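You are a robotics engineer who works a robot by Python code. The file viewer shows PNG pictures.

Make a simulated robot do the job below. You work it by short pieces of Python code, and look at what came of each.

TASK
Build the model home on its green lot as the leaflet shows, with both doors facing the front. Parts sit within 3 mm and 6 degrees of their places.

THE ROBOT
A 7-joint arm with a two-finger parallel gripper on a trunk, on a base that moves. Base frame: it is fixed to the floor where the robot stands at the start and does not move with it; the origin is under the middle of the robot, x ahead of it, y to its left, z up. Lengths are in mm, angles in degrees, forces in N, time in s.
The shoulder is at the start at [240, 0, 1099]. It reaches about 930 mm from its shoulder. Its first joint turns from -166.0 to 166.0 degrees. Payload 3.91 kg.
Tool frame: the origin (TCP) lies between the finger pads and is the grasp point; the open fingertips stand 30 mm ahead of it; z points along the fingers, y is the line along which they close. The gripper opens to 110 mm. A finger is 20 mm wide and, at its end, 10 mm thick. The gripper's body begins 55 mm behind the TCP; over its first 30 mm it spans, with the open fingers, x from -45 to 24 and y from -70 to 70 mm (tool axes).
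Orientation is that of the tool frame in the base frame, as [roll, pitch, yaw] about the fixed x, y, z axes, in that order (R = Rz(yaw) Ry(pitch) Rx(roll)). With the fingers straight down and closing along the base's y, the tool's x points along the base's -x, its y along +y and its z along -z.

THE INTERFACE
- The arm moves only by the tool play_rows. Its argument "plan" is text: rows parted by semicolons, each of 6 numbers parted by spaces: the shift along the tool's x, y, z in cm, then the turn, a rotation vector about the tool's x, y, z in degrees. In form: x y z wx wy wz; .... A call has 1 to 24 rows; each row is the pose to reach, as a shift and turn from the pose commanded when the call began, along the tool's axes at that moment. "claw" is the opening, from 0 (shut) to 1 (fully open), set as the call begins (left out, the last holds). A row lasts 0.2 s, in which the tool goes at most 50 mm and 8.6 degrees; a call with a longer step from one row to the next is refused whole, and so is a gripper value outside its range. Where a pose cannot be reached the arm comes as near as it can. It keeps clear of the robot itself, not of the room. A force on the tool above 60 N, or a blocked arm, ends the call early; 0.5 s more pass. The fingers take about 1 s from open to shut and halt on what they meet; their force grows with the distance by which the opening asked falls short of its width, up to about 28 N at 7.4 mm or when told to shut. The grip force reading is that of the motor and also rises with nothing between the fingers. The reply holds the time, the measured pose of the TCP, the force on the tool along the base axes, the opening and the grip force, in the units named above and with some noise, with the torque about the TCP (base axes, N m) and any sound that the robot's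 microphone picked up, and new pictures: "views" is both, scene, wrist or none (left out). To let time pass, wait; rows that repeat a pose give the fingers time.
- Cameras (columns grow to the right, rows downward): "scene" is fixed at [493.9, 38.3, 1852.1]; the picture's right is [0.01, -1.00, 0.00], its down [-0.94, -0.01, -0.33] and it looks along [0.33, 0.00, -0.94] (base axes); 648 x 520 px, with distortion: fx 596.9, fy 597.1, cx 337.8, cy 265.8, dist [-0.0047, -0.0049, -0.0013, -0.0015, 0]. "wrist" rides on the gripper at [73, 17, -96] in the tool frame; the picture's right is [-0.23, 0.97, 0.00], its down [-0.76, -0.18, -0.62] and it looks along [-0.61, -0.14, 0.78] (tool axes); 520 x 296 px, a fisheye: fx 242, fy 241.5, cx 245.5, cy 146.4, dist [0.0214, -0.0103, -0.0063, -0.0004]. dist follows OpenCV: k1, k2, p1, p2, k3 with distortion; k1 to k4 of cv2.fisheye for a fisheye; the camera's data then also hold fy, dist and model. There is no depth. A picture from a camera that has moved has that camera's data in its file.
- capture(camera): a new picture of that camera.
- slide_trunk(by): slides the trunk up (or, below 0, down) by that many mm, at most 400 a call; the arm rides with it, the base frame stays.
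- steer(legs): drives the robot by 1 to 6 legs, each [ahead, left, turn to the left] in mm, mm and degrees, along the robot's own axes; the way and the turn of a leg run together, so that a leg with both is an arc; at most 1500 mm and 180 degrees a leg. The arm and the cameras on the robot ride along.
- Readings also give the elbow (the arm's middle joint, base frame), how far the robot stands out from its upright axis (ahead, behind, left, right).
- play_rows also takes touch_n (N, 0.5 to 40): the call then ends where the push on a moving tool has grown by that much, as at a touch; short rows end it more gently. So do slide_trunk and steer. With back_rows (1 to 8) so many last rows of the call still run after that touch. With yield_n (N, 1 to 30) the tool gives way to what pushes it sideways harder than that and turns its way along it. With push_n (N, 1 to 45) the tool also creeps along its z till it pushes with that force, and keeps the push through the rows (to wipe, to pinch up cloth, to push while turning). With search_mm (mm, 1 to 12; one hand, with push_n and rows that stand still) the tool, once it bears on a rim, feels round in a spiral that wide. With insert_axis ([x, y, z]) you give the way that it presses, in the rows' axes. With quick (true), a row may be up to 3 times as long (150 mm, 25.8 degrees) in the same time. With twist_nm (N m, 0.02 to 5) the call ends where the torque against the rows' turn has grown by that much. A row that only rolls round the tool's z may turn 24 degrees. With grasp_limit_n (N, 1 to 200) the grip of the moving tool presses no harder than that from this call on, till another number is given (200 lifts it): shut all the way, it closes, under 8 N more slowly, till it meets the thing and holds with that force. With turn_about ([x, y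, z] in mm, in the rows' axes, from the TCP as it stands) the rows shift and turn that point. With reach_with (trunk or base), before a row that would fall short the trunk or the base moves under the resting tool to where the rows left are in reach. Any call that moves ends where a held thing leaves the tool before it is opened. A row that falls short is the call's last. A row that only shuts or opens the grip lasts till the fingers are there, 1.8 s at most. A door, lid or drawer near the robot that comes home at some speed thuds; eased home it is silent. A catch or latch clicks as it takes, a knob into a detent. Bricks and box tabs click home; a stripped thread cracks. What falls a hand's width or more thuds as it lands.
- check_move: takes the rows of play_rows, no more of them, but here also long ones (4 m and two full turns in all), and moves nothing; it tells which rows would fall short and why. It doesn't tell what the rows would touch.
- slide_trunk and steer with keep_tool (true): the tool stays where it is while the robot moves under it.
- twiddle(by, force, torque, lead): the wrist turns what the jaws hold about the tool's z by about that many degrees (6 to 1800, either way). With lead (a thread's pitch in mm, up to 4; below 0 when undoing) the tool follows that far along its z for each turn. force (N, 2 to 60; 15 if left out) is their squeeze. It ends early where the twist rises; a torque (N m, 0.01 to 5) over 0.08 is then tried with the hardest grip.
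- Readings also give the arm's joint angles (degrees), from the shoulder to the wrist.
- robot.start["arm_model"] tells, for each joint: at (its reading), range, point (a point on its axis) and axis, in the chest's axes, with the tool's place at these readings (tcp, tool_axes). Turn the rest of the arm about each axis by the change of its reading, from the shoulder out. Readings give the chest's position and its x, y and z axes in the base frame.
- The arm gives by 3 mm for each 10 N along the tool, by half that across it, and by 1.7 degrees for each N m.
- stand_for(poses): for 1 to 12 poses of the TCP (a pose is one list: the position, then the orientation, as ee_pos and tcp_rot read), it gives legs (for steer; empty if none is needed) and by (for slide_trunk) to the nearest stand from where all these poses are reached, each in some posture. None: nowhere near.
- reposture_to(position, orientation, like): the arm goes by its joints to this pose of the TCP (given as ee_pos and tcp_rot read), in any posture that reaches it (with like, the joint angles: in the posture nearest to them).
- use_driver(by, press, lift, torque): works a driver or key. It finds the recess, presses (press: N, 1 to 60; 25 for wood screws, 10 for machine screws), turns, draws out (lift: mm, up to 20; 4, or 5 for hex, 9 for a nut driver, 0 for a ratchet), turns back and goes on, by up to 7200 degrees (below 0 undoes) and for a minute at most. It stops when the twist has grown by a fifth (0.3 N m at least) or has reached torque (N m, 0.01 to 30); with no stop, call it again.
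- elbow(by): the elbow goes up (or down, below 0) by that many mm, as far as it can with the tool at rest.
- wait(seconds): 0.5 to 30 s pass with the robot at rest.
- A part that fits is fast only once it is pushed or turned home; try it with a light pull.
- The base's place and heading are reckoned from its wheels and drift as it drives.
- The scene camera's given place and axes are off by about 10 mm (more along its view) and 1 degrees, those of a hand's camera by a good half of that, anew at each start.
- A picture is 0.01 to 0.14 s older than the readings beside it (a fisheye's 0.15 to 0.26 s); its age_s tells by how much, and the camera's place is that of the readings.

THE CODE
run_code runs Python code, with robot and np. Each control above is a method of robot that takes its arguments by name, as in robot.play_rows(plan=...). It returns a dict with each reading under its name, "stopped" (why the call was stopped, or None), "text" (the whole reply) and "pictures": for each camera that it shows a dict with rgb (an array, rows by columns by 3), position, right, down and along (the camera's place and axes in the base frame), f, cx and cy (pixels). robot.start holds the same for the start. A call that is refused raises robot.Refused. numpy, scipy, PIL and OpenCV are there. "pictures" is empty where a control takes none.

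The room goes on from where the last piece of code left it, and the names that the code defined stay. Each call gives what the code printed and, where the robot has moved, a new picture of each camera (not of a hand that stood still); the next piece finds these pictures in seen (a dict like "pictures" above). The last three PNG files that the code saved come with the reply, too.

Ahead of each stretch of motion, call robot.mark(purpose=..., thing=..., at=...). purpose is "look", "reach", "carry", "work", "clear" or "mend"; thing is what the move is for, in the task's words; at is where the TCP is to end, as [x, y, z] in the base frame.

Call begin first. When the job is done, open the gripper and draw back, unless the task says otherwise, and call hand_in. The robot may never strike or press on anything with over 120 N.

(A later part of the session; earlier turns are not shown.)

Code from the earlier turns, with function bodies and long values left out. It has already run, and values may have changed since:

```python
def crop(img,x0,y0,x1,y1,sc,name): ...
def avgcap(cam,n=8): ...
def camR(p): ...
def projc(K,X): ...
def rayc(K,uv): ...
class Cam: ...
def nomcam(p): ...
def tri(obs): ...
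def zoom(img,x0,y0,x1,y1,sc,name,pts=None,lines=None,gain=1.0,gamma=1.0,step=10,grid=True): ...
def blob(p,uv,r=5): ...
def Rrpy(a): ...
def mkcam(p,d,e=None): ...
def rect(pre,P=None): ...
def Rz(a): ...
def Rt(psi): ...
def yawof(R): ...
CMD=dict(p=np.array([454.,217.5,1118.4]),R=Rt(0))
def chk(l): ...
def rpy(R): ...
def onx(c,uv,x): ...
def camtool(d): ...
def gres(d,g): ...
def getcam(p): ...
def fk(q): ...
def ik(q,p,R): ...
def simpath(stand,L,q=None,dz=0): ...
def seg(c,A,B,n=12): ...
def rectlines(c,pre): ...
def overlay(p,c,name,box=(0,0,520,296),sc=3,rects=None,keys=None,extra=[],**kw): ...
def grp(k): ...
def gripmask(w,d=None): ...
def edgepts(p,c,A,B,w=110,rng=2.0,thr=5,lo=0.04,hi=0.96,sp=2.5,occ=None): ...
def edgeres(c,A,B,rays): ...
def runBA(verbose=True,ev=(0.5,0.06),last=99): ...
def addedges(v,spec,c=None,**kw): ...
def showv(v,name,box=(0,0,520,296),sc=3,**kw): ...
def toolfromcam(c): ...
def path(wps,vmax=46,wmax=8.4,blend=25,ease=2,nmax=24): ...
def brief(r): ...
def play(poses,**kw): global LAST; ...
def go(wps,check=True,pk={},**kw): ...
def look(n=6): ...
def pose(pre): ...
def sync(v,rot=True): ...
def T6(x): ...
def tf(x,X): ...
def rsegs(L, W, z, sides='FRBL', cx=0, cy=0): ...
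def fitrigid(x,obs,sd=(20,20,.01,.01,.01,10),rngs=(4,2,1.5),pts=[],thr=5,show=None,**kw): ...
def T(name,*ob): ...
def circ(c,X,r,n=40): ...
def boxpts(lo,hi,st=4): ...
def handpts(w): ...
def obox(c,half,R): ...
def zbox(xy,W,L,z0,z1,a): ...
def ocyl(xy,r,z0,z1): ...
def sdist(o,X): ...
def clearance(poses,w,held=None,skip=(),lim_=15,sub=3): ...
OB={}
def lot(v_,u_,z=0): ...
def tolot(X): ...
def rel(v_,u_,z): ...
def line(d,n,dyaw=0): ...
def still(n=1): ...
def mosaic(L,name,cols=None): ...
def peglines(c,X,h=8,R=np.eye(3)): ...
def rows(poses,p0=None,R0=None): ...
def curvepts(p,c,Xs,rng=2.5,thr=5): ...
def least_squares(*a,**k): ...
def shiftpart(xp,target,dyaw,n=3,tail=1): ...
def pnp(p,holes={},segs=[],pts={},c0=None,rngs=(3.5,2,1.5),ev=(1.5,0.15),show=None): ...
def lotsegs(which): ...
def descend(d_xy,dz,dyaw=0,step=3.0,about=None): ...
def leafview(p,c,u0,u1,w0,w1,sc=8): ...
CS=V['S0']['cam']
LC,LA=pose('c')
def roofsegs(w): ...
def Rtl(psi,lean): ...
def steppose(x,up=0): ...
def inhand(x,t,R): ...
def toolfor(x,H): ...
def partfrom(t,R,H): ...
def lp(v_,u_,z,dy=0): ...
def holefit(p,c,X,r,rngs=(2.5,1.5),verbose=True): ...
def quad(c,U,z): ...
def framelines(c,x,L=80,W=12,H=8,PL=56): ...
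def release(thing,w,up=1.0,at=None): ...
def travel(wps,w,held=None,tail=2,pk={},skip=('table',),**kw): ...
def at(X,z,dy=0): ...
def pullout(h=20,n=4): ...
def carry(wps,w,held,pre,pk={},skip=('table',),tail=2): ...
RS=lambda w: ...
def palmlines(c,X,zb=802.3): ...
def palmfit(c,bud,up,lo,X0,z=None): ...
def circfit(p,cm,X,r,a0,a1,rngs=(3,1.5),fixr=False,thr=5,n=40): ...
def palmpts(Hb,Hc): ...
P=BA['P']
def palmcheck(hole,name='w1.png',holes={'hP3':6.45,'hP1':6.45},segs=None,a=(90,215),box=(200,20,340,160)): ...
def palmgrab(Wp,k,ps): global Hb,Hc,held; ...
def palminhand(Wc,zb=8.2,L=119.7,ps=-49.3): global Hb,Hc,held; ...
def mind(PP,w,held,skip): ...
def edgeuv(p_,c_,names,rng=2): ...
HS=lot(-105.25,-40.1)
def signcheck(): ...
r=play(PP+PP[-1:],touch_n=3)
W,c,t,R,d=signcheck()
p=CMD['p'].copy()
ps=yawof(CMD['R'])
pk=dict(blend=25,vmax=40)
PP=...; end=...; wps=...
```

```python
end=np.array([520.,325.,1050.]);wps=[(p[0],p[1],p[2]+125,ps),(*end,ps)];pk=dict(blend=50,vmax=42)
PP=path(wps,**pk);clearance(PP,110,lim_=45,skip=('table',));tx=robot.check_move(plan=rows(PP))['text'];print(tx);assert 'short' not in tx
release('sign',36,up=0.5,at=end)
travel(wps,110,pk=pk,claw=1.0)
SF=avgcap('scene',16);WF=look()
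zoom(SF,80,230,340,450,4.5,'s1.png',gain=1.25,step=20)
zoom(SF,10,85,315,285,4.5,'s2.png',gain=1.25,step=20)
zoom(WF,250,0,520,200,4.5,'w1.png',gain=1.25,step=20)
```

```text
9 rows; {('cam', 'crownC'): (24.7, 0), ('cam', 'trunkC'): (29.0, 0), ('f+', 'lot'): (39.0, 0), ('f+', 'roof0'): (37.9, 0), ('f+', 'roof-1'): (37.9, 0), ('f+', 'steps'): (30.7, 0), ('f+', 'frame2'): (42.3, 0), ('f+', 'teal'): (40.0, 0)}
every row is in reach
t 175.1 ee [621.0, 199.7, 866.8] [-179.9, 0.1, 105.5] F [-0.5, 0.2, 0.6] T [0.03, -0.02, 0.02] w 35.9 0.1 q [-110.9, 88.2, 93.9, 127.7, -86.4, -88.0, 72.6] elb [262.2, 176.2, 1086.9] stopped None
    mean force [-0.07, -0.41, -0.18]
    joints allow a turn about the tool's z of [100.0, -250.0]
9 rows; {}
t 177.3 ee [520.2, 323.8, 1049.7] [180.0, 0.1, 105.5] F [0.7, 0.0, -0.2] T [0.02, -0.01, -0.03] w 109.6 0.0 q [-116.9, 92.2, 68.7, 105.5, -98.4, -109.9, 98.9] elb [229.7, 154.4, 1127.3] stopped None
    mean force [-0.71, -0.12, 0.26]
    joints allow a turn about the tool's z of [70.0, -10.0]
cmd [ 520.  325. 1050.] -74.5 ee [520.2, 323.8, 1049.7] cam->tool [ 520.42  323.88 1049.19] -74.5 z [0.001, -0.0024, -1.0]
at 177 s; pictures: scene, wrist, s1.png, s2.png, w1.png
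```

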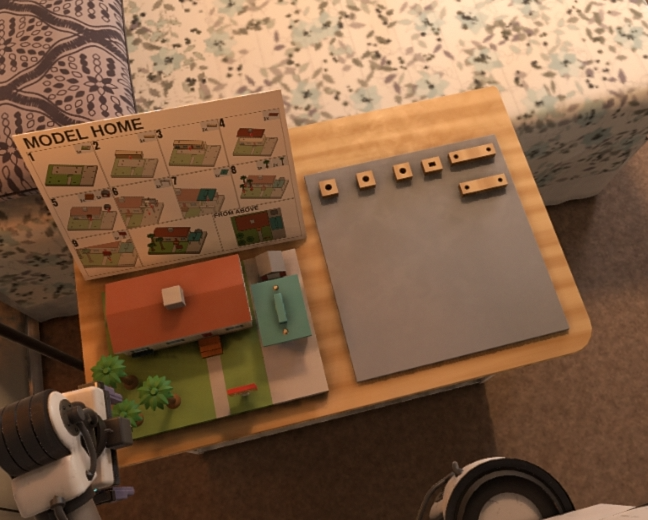

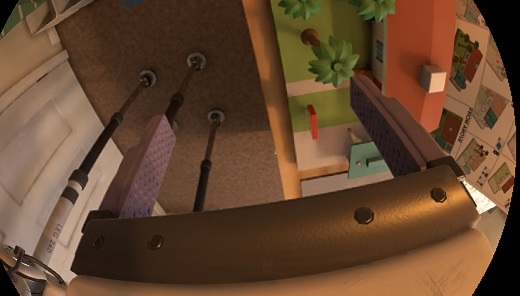

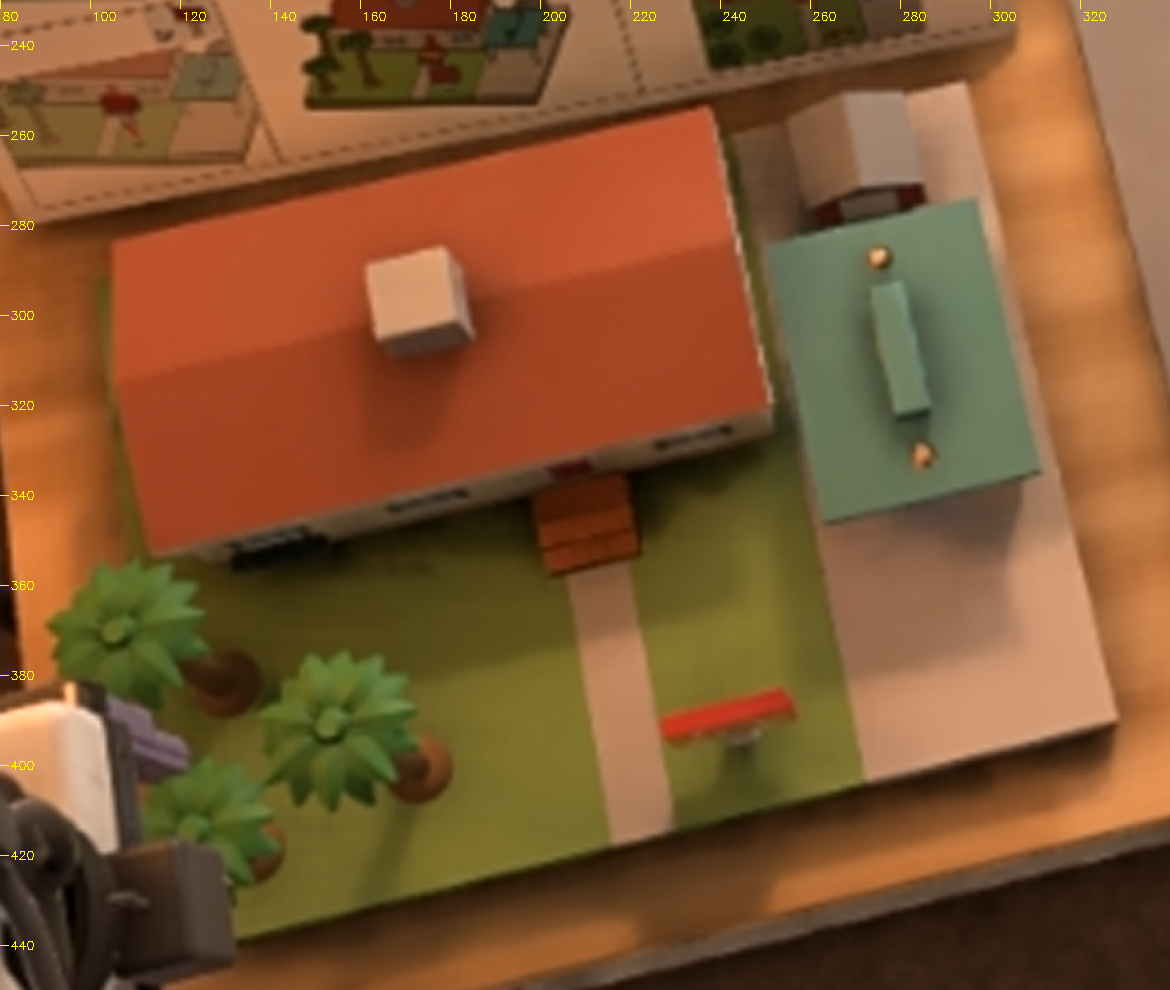

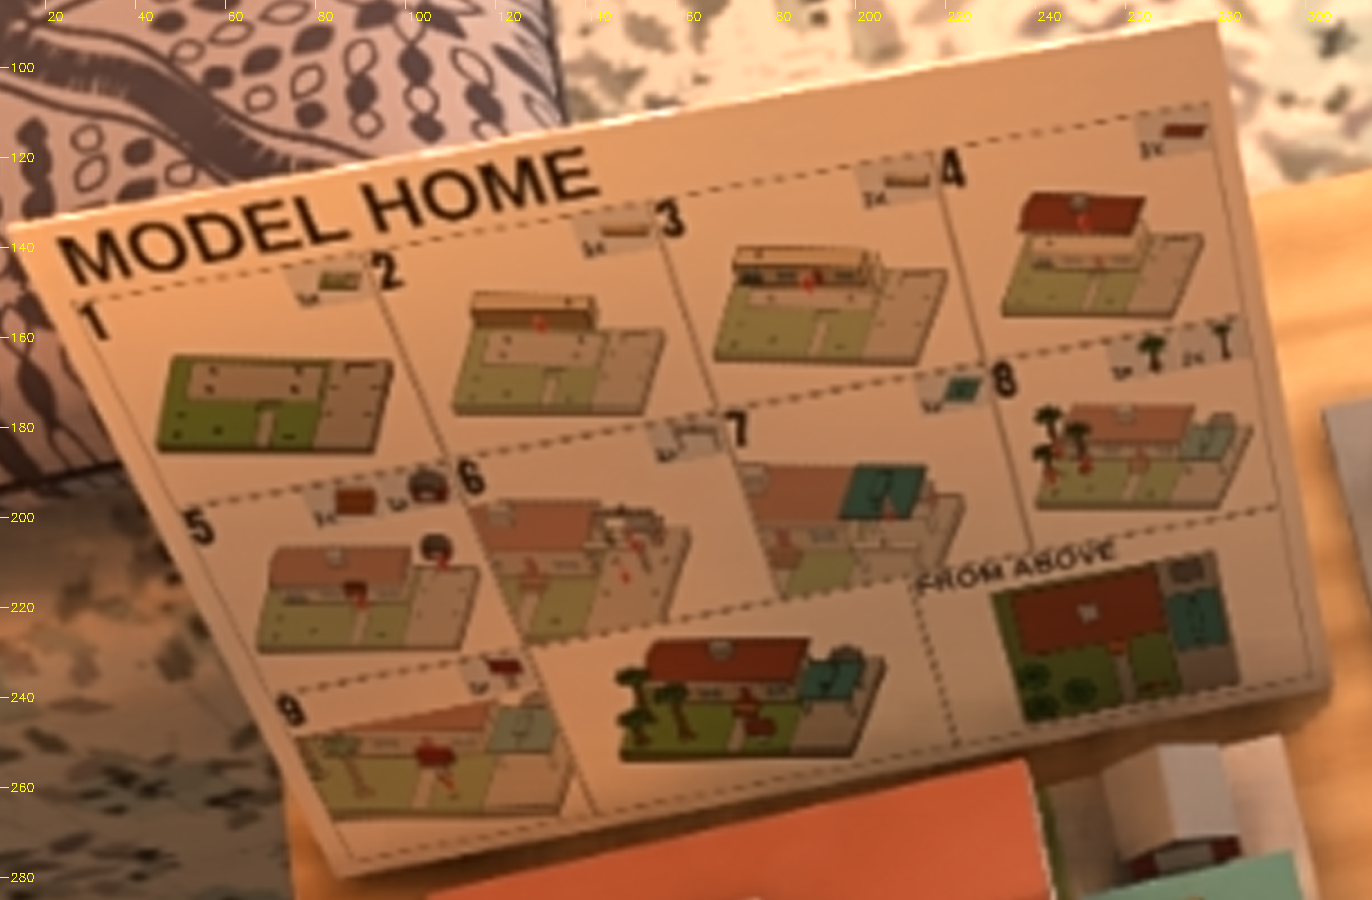

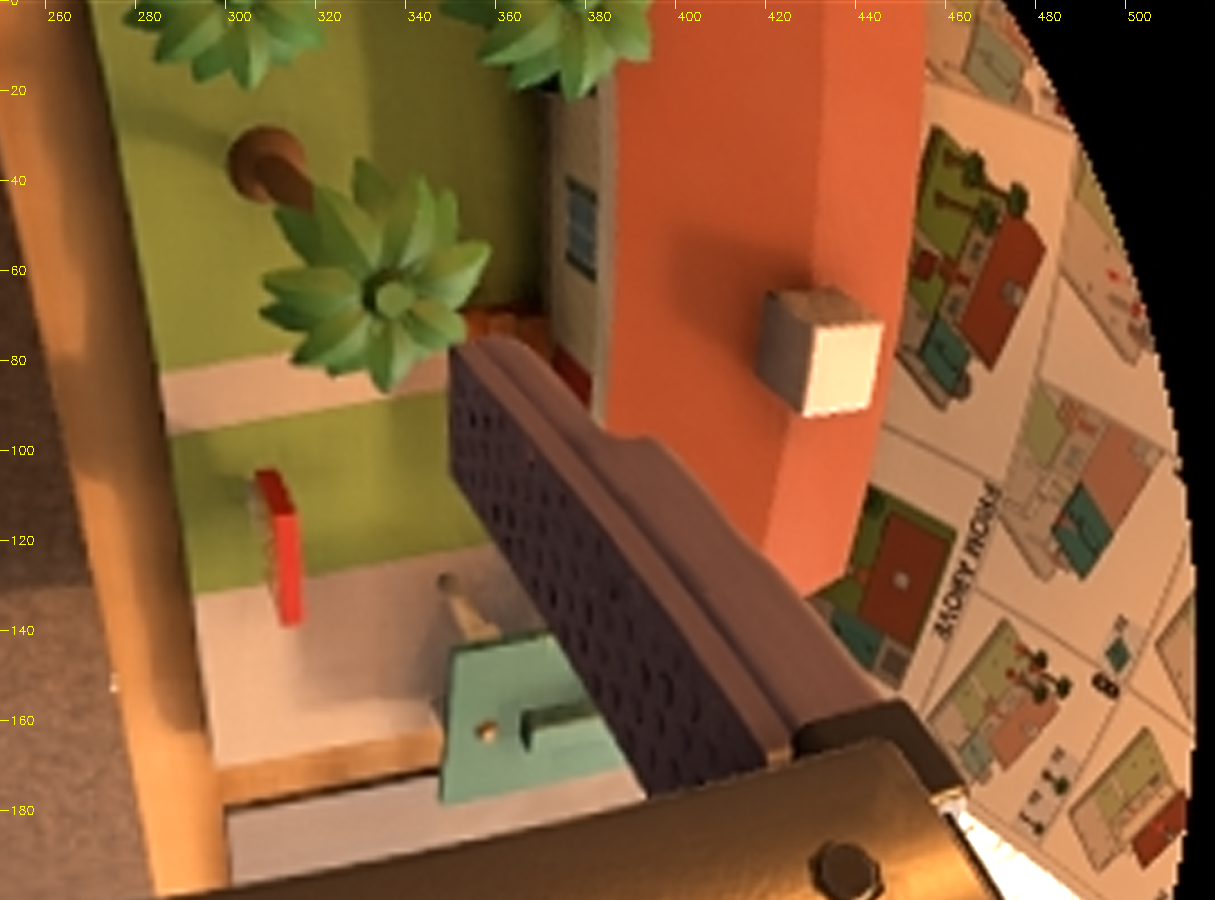

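```python
for k,z,u in [('hP1',922,(105.8,370.2)),('hP2',872,(123,414)),('hP3',922,(153,391))]:
    print(k,'predicted px',CS.proj(np.r_[P[k][:2],z])[0].round(1),'top off by',(CS.onz(u,z)[0]-P[k])[:2].round(1))
cF=pnp(WF,segs=lotsegs('cF wR dF')+RS('eF'))
y=fitrigid(np.r_[HS[:2],854.5,0,0,LA],[(SF,CS,rsegs(45.3,7.6,0)),(WF,cF,rsegs(45.3,7.6,0,'BR'))],sd=(4,4,4,.01,.01,5),rngs=(2,1.5,1));print('sign',tolot(y[:3]),y[5]-LA)
y=fitrigid(np.r_[lot(10.5,-131.2,50),0,0,LA],[(SF,CS,rsegs(84,112,0)),(WF,cF,rsegs(84,112,0,'FR'))],sd=(4,4,4,.01,.01,5),rngs=(2,1.5,1));print('carport roof',tolot(y[:3]),y[5]-LA)
for A,B in RS('eF gLF gRF')+lotsegs('cF cR'):
    u=edgepts(SF,CS,A,B,rng=2);print(len(u),round(float(np.median(edgeres(CS,A,B,rayc(CS.K,u)))),2),end='; ')
L=[]
for k,z in [('hP1',922),('hP2',872),('hP3',922)]: L+=[circ(CS,np.r_[P[k][:2],z],4),circ(CS,P[k],13)]
xs=np.r_[HS[:2],854.5,0,0,LA];L+=[seg(CS,tf(xs,A),tf(xs,B)) for A,B in rsegs(45.3,7.6,0)]
zoom(SF,85,345,275,445,7,'s1.png',gain=1.3,step=20,lines=L)
```

```text
hP1 predicted px [105.1 369.7] top off by [-0.7 -1.2]
hP2 predicted px [121.4 414.4] top off by [ 0.7 -2.5]
hP3 predicted px [152.4 391.2] top off by [ 0.3 -0.9]
pnp e [ 0.31  0.38 -0.13 -0.01 -0.04 -0.04] [] [(55, 0.07), (23, 0.12), (23, -0.19), (32, -0.05)]
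fit [621.03 199.32 853.21   0.    -0.    14.74] sd [0.22 0.32 0.63 0.01 0.01 0.6 ] [(0, 11, 0.14), (0, 11, 0.09), (0, 3, -0.02), (1, 9, -0.04), (1, 3, 0.01)]
sign [-105.52  -39.79   50.89] -0.5207379654769824
fit [757.34 141.81 853.63  -0.     0.    15.18] sd [0.15 0.12 0.29 0.01 0.01 0.17] [(0, 20, 0.02), (0, 25, -0.05), (0, 19, -0.1), (0, 18, -0.19), (1, 13, -0.03), (1, 14, 0.01)]
carport roof [  10.85 -131.14   51.32] -0.08038804253177112
56 1.24; 15 0.19; 15 1.35; 58 0.11; 58 -0.03;
at 177 s; pictures: s1.png
```

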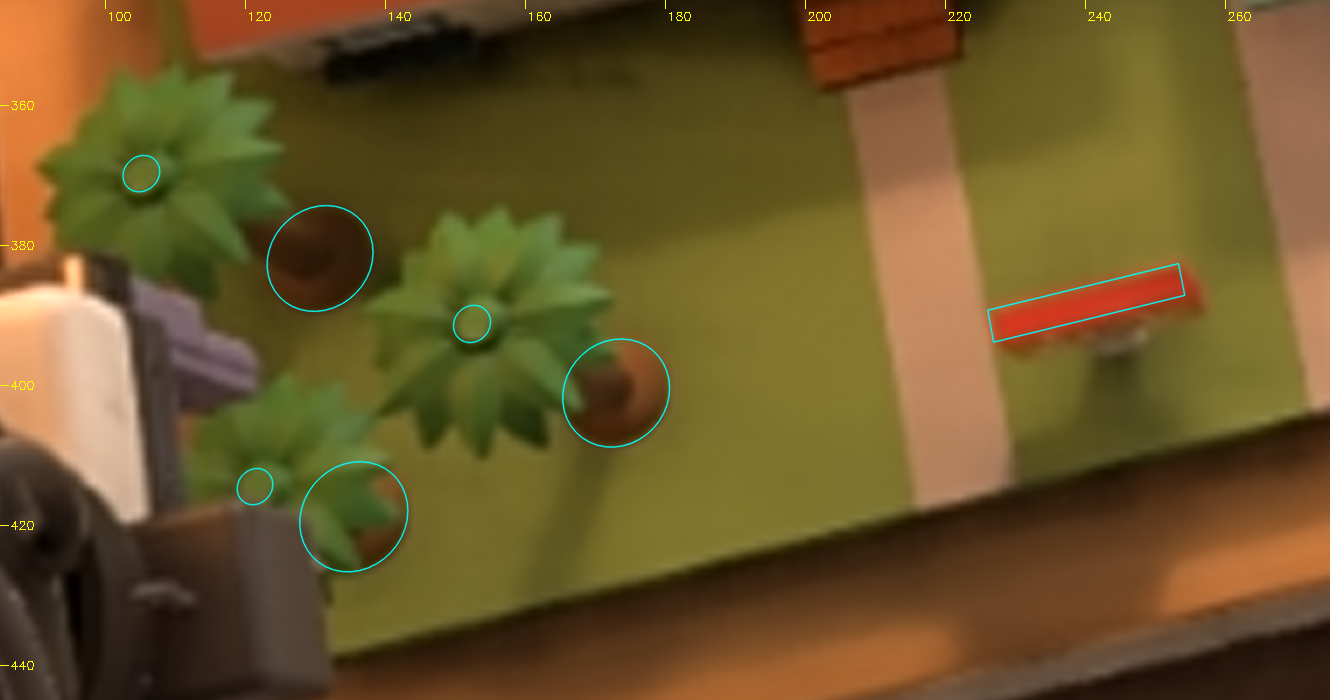

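```python
for nm in ['S25','S27','S31','S40','SF']:
    v=globals()[nm];print(nm,[round(float(np.median(edgeres(CS,A,B,rayc(CS.K,edgepts(v,CS,A,B,rng=2))))),2) if len(edgepts(v,CS,A,B,rng=2))>1 else None for A,B in RS('eF gLF gRF')])
for k,z in [('hP1',922),('hP2',872),('hP3',922)]:
    Xq,_,_=circfit(SF,CS,P[k],13.0,-170,-20,(1.5,1),fixr=True,thr=3);print(k,'collar off',(Xq-P[k])[:2].round(1))
zoom(SF,105,395,150,432,22,'s1.png',gain=1.6,lines=[circ(CS,np.r_[P['hP2'][:2],872],4),circ(CS,np.r_[P['hP2'][:2],862.5],28.4),circ(CS,P['hP2'],13)])
zoom(SF,95,245,265,365,7,'s2.png',gain=1.3,step=20,lines=[seg(CS,A,B) for A,B in RS('eF gLF gRF')])
```

```text
S25 [1.28, 0.2, -0.19]
S27 [-0.15, 0.2, 1.04]
S31 [1.28, 0.23, -0.34]
S40 [1.15, 0.18, 0.8]
SF [1.24, 0.19, 1.35]
circ [634.19 398.1  802.31] 13.0 37 0.1
hP1 collar off [-0.5  0.4]
circ [572.77 380.24 802.31] 13.0 38 0.12
hP2 collar off [-0.1 -0.5]
circ [604.14 320.78 802.31] 13.0 38 0.09
hP3 collar off [ 0.2 -0. ]
at 177 s; pictures: s1.png, s2.png
```

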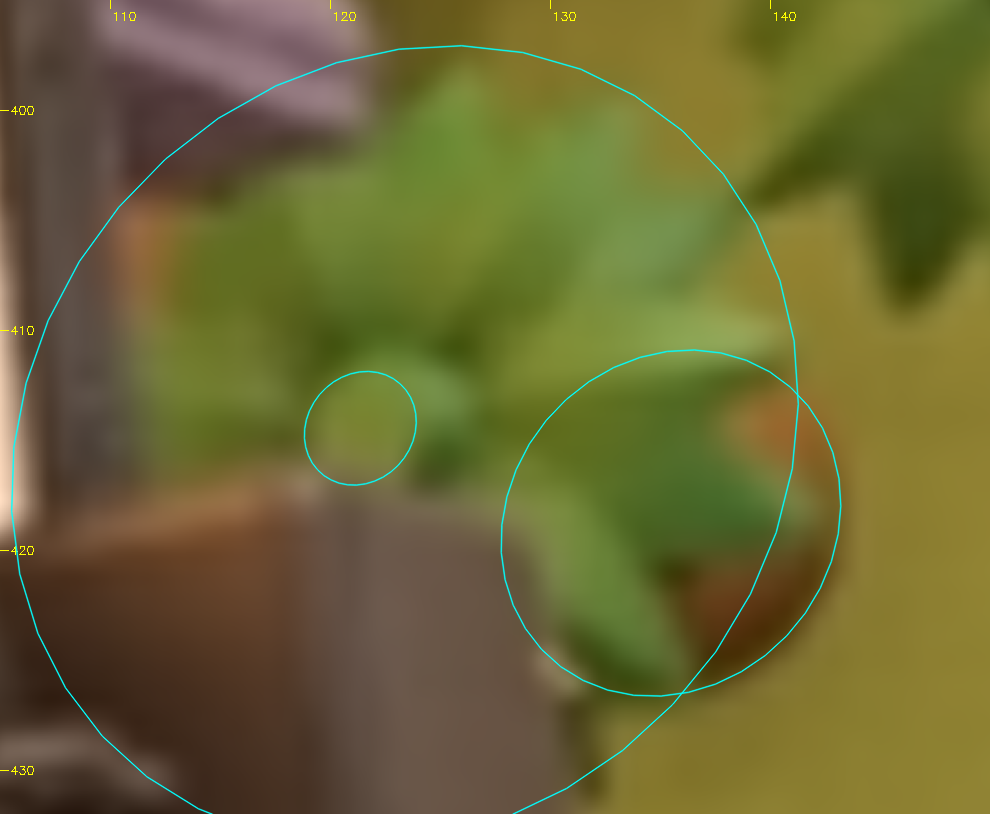

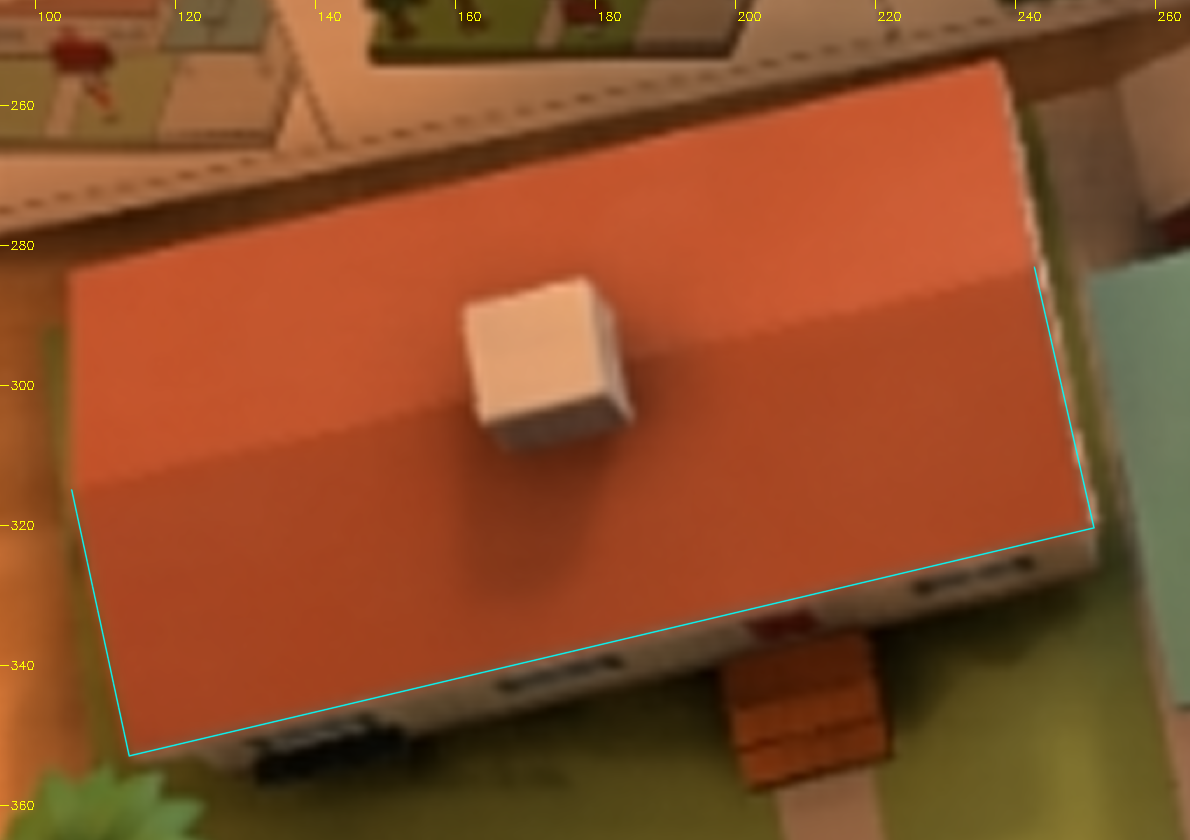

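Request:
hand_in()

```text
Handed in.
```

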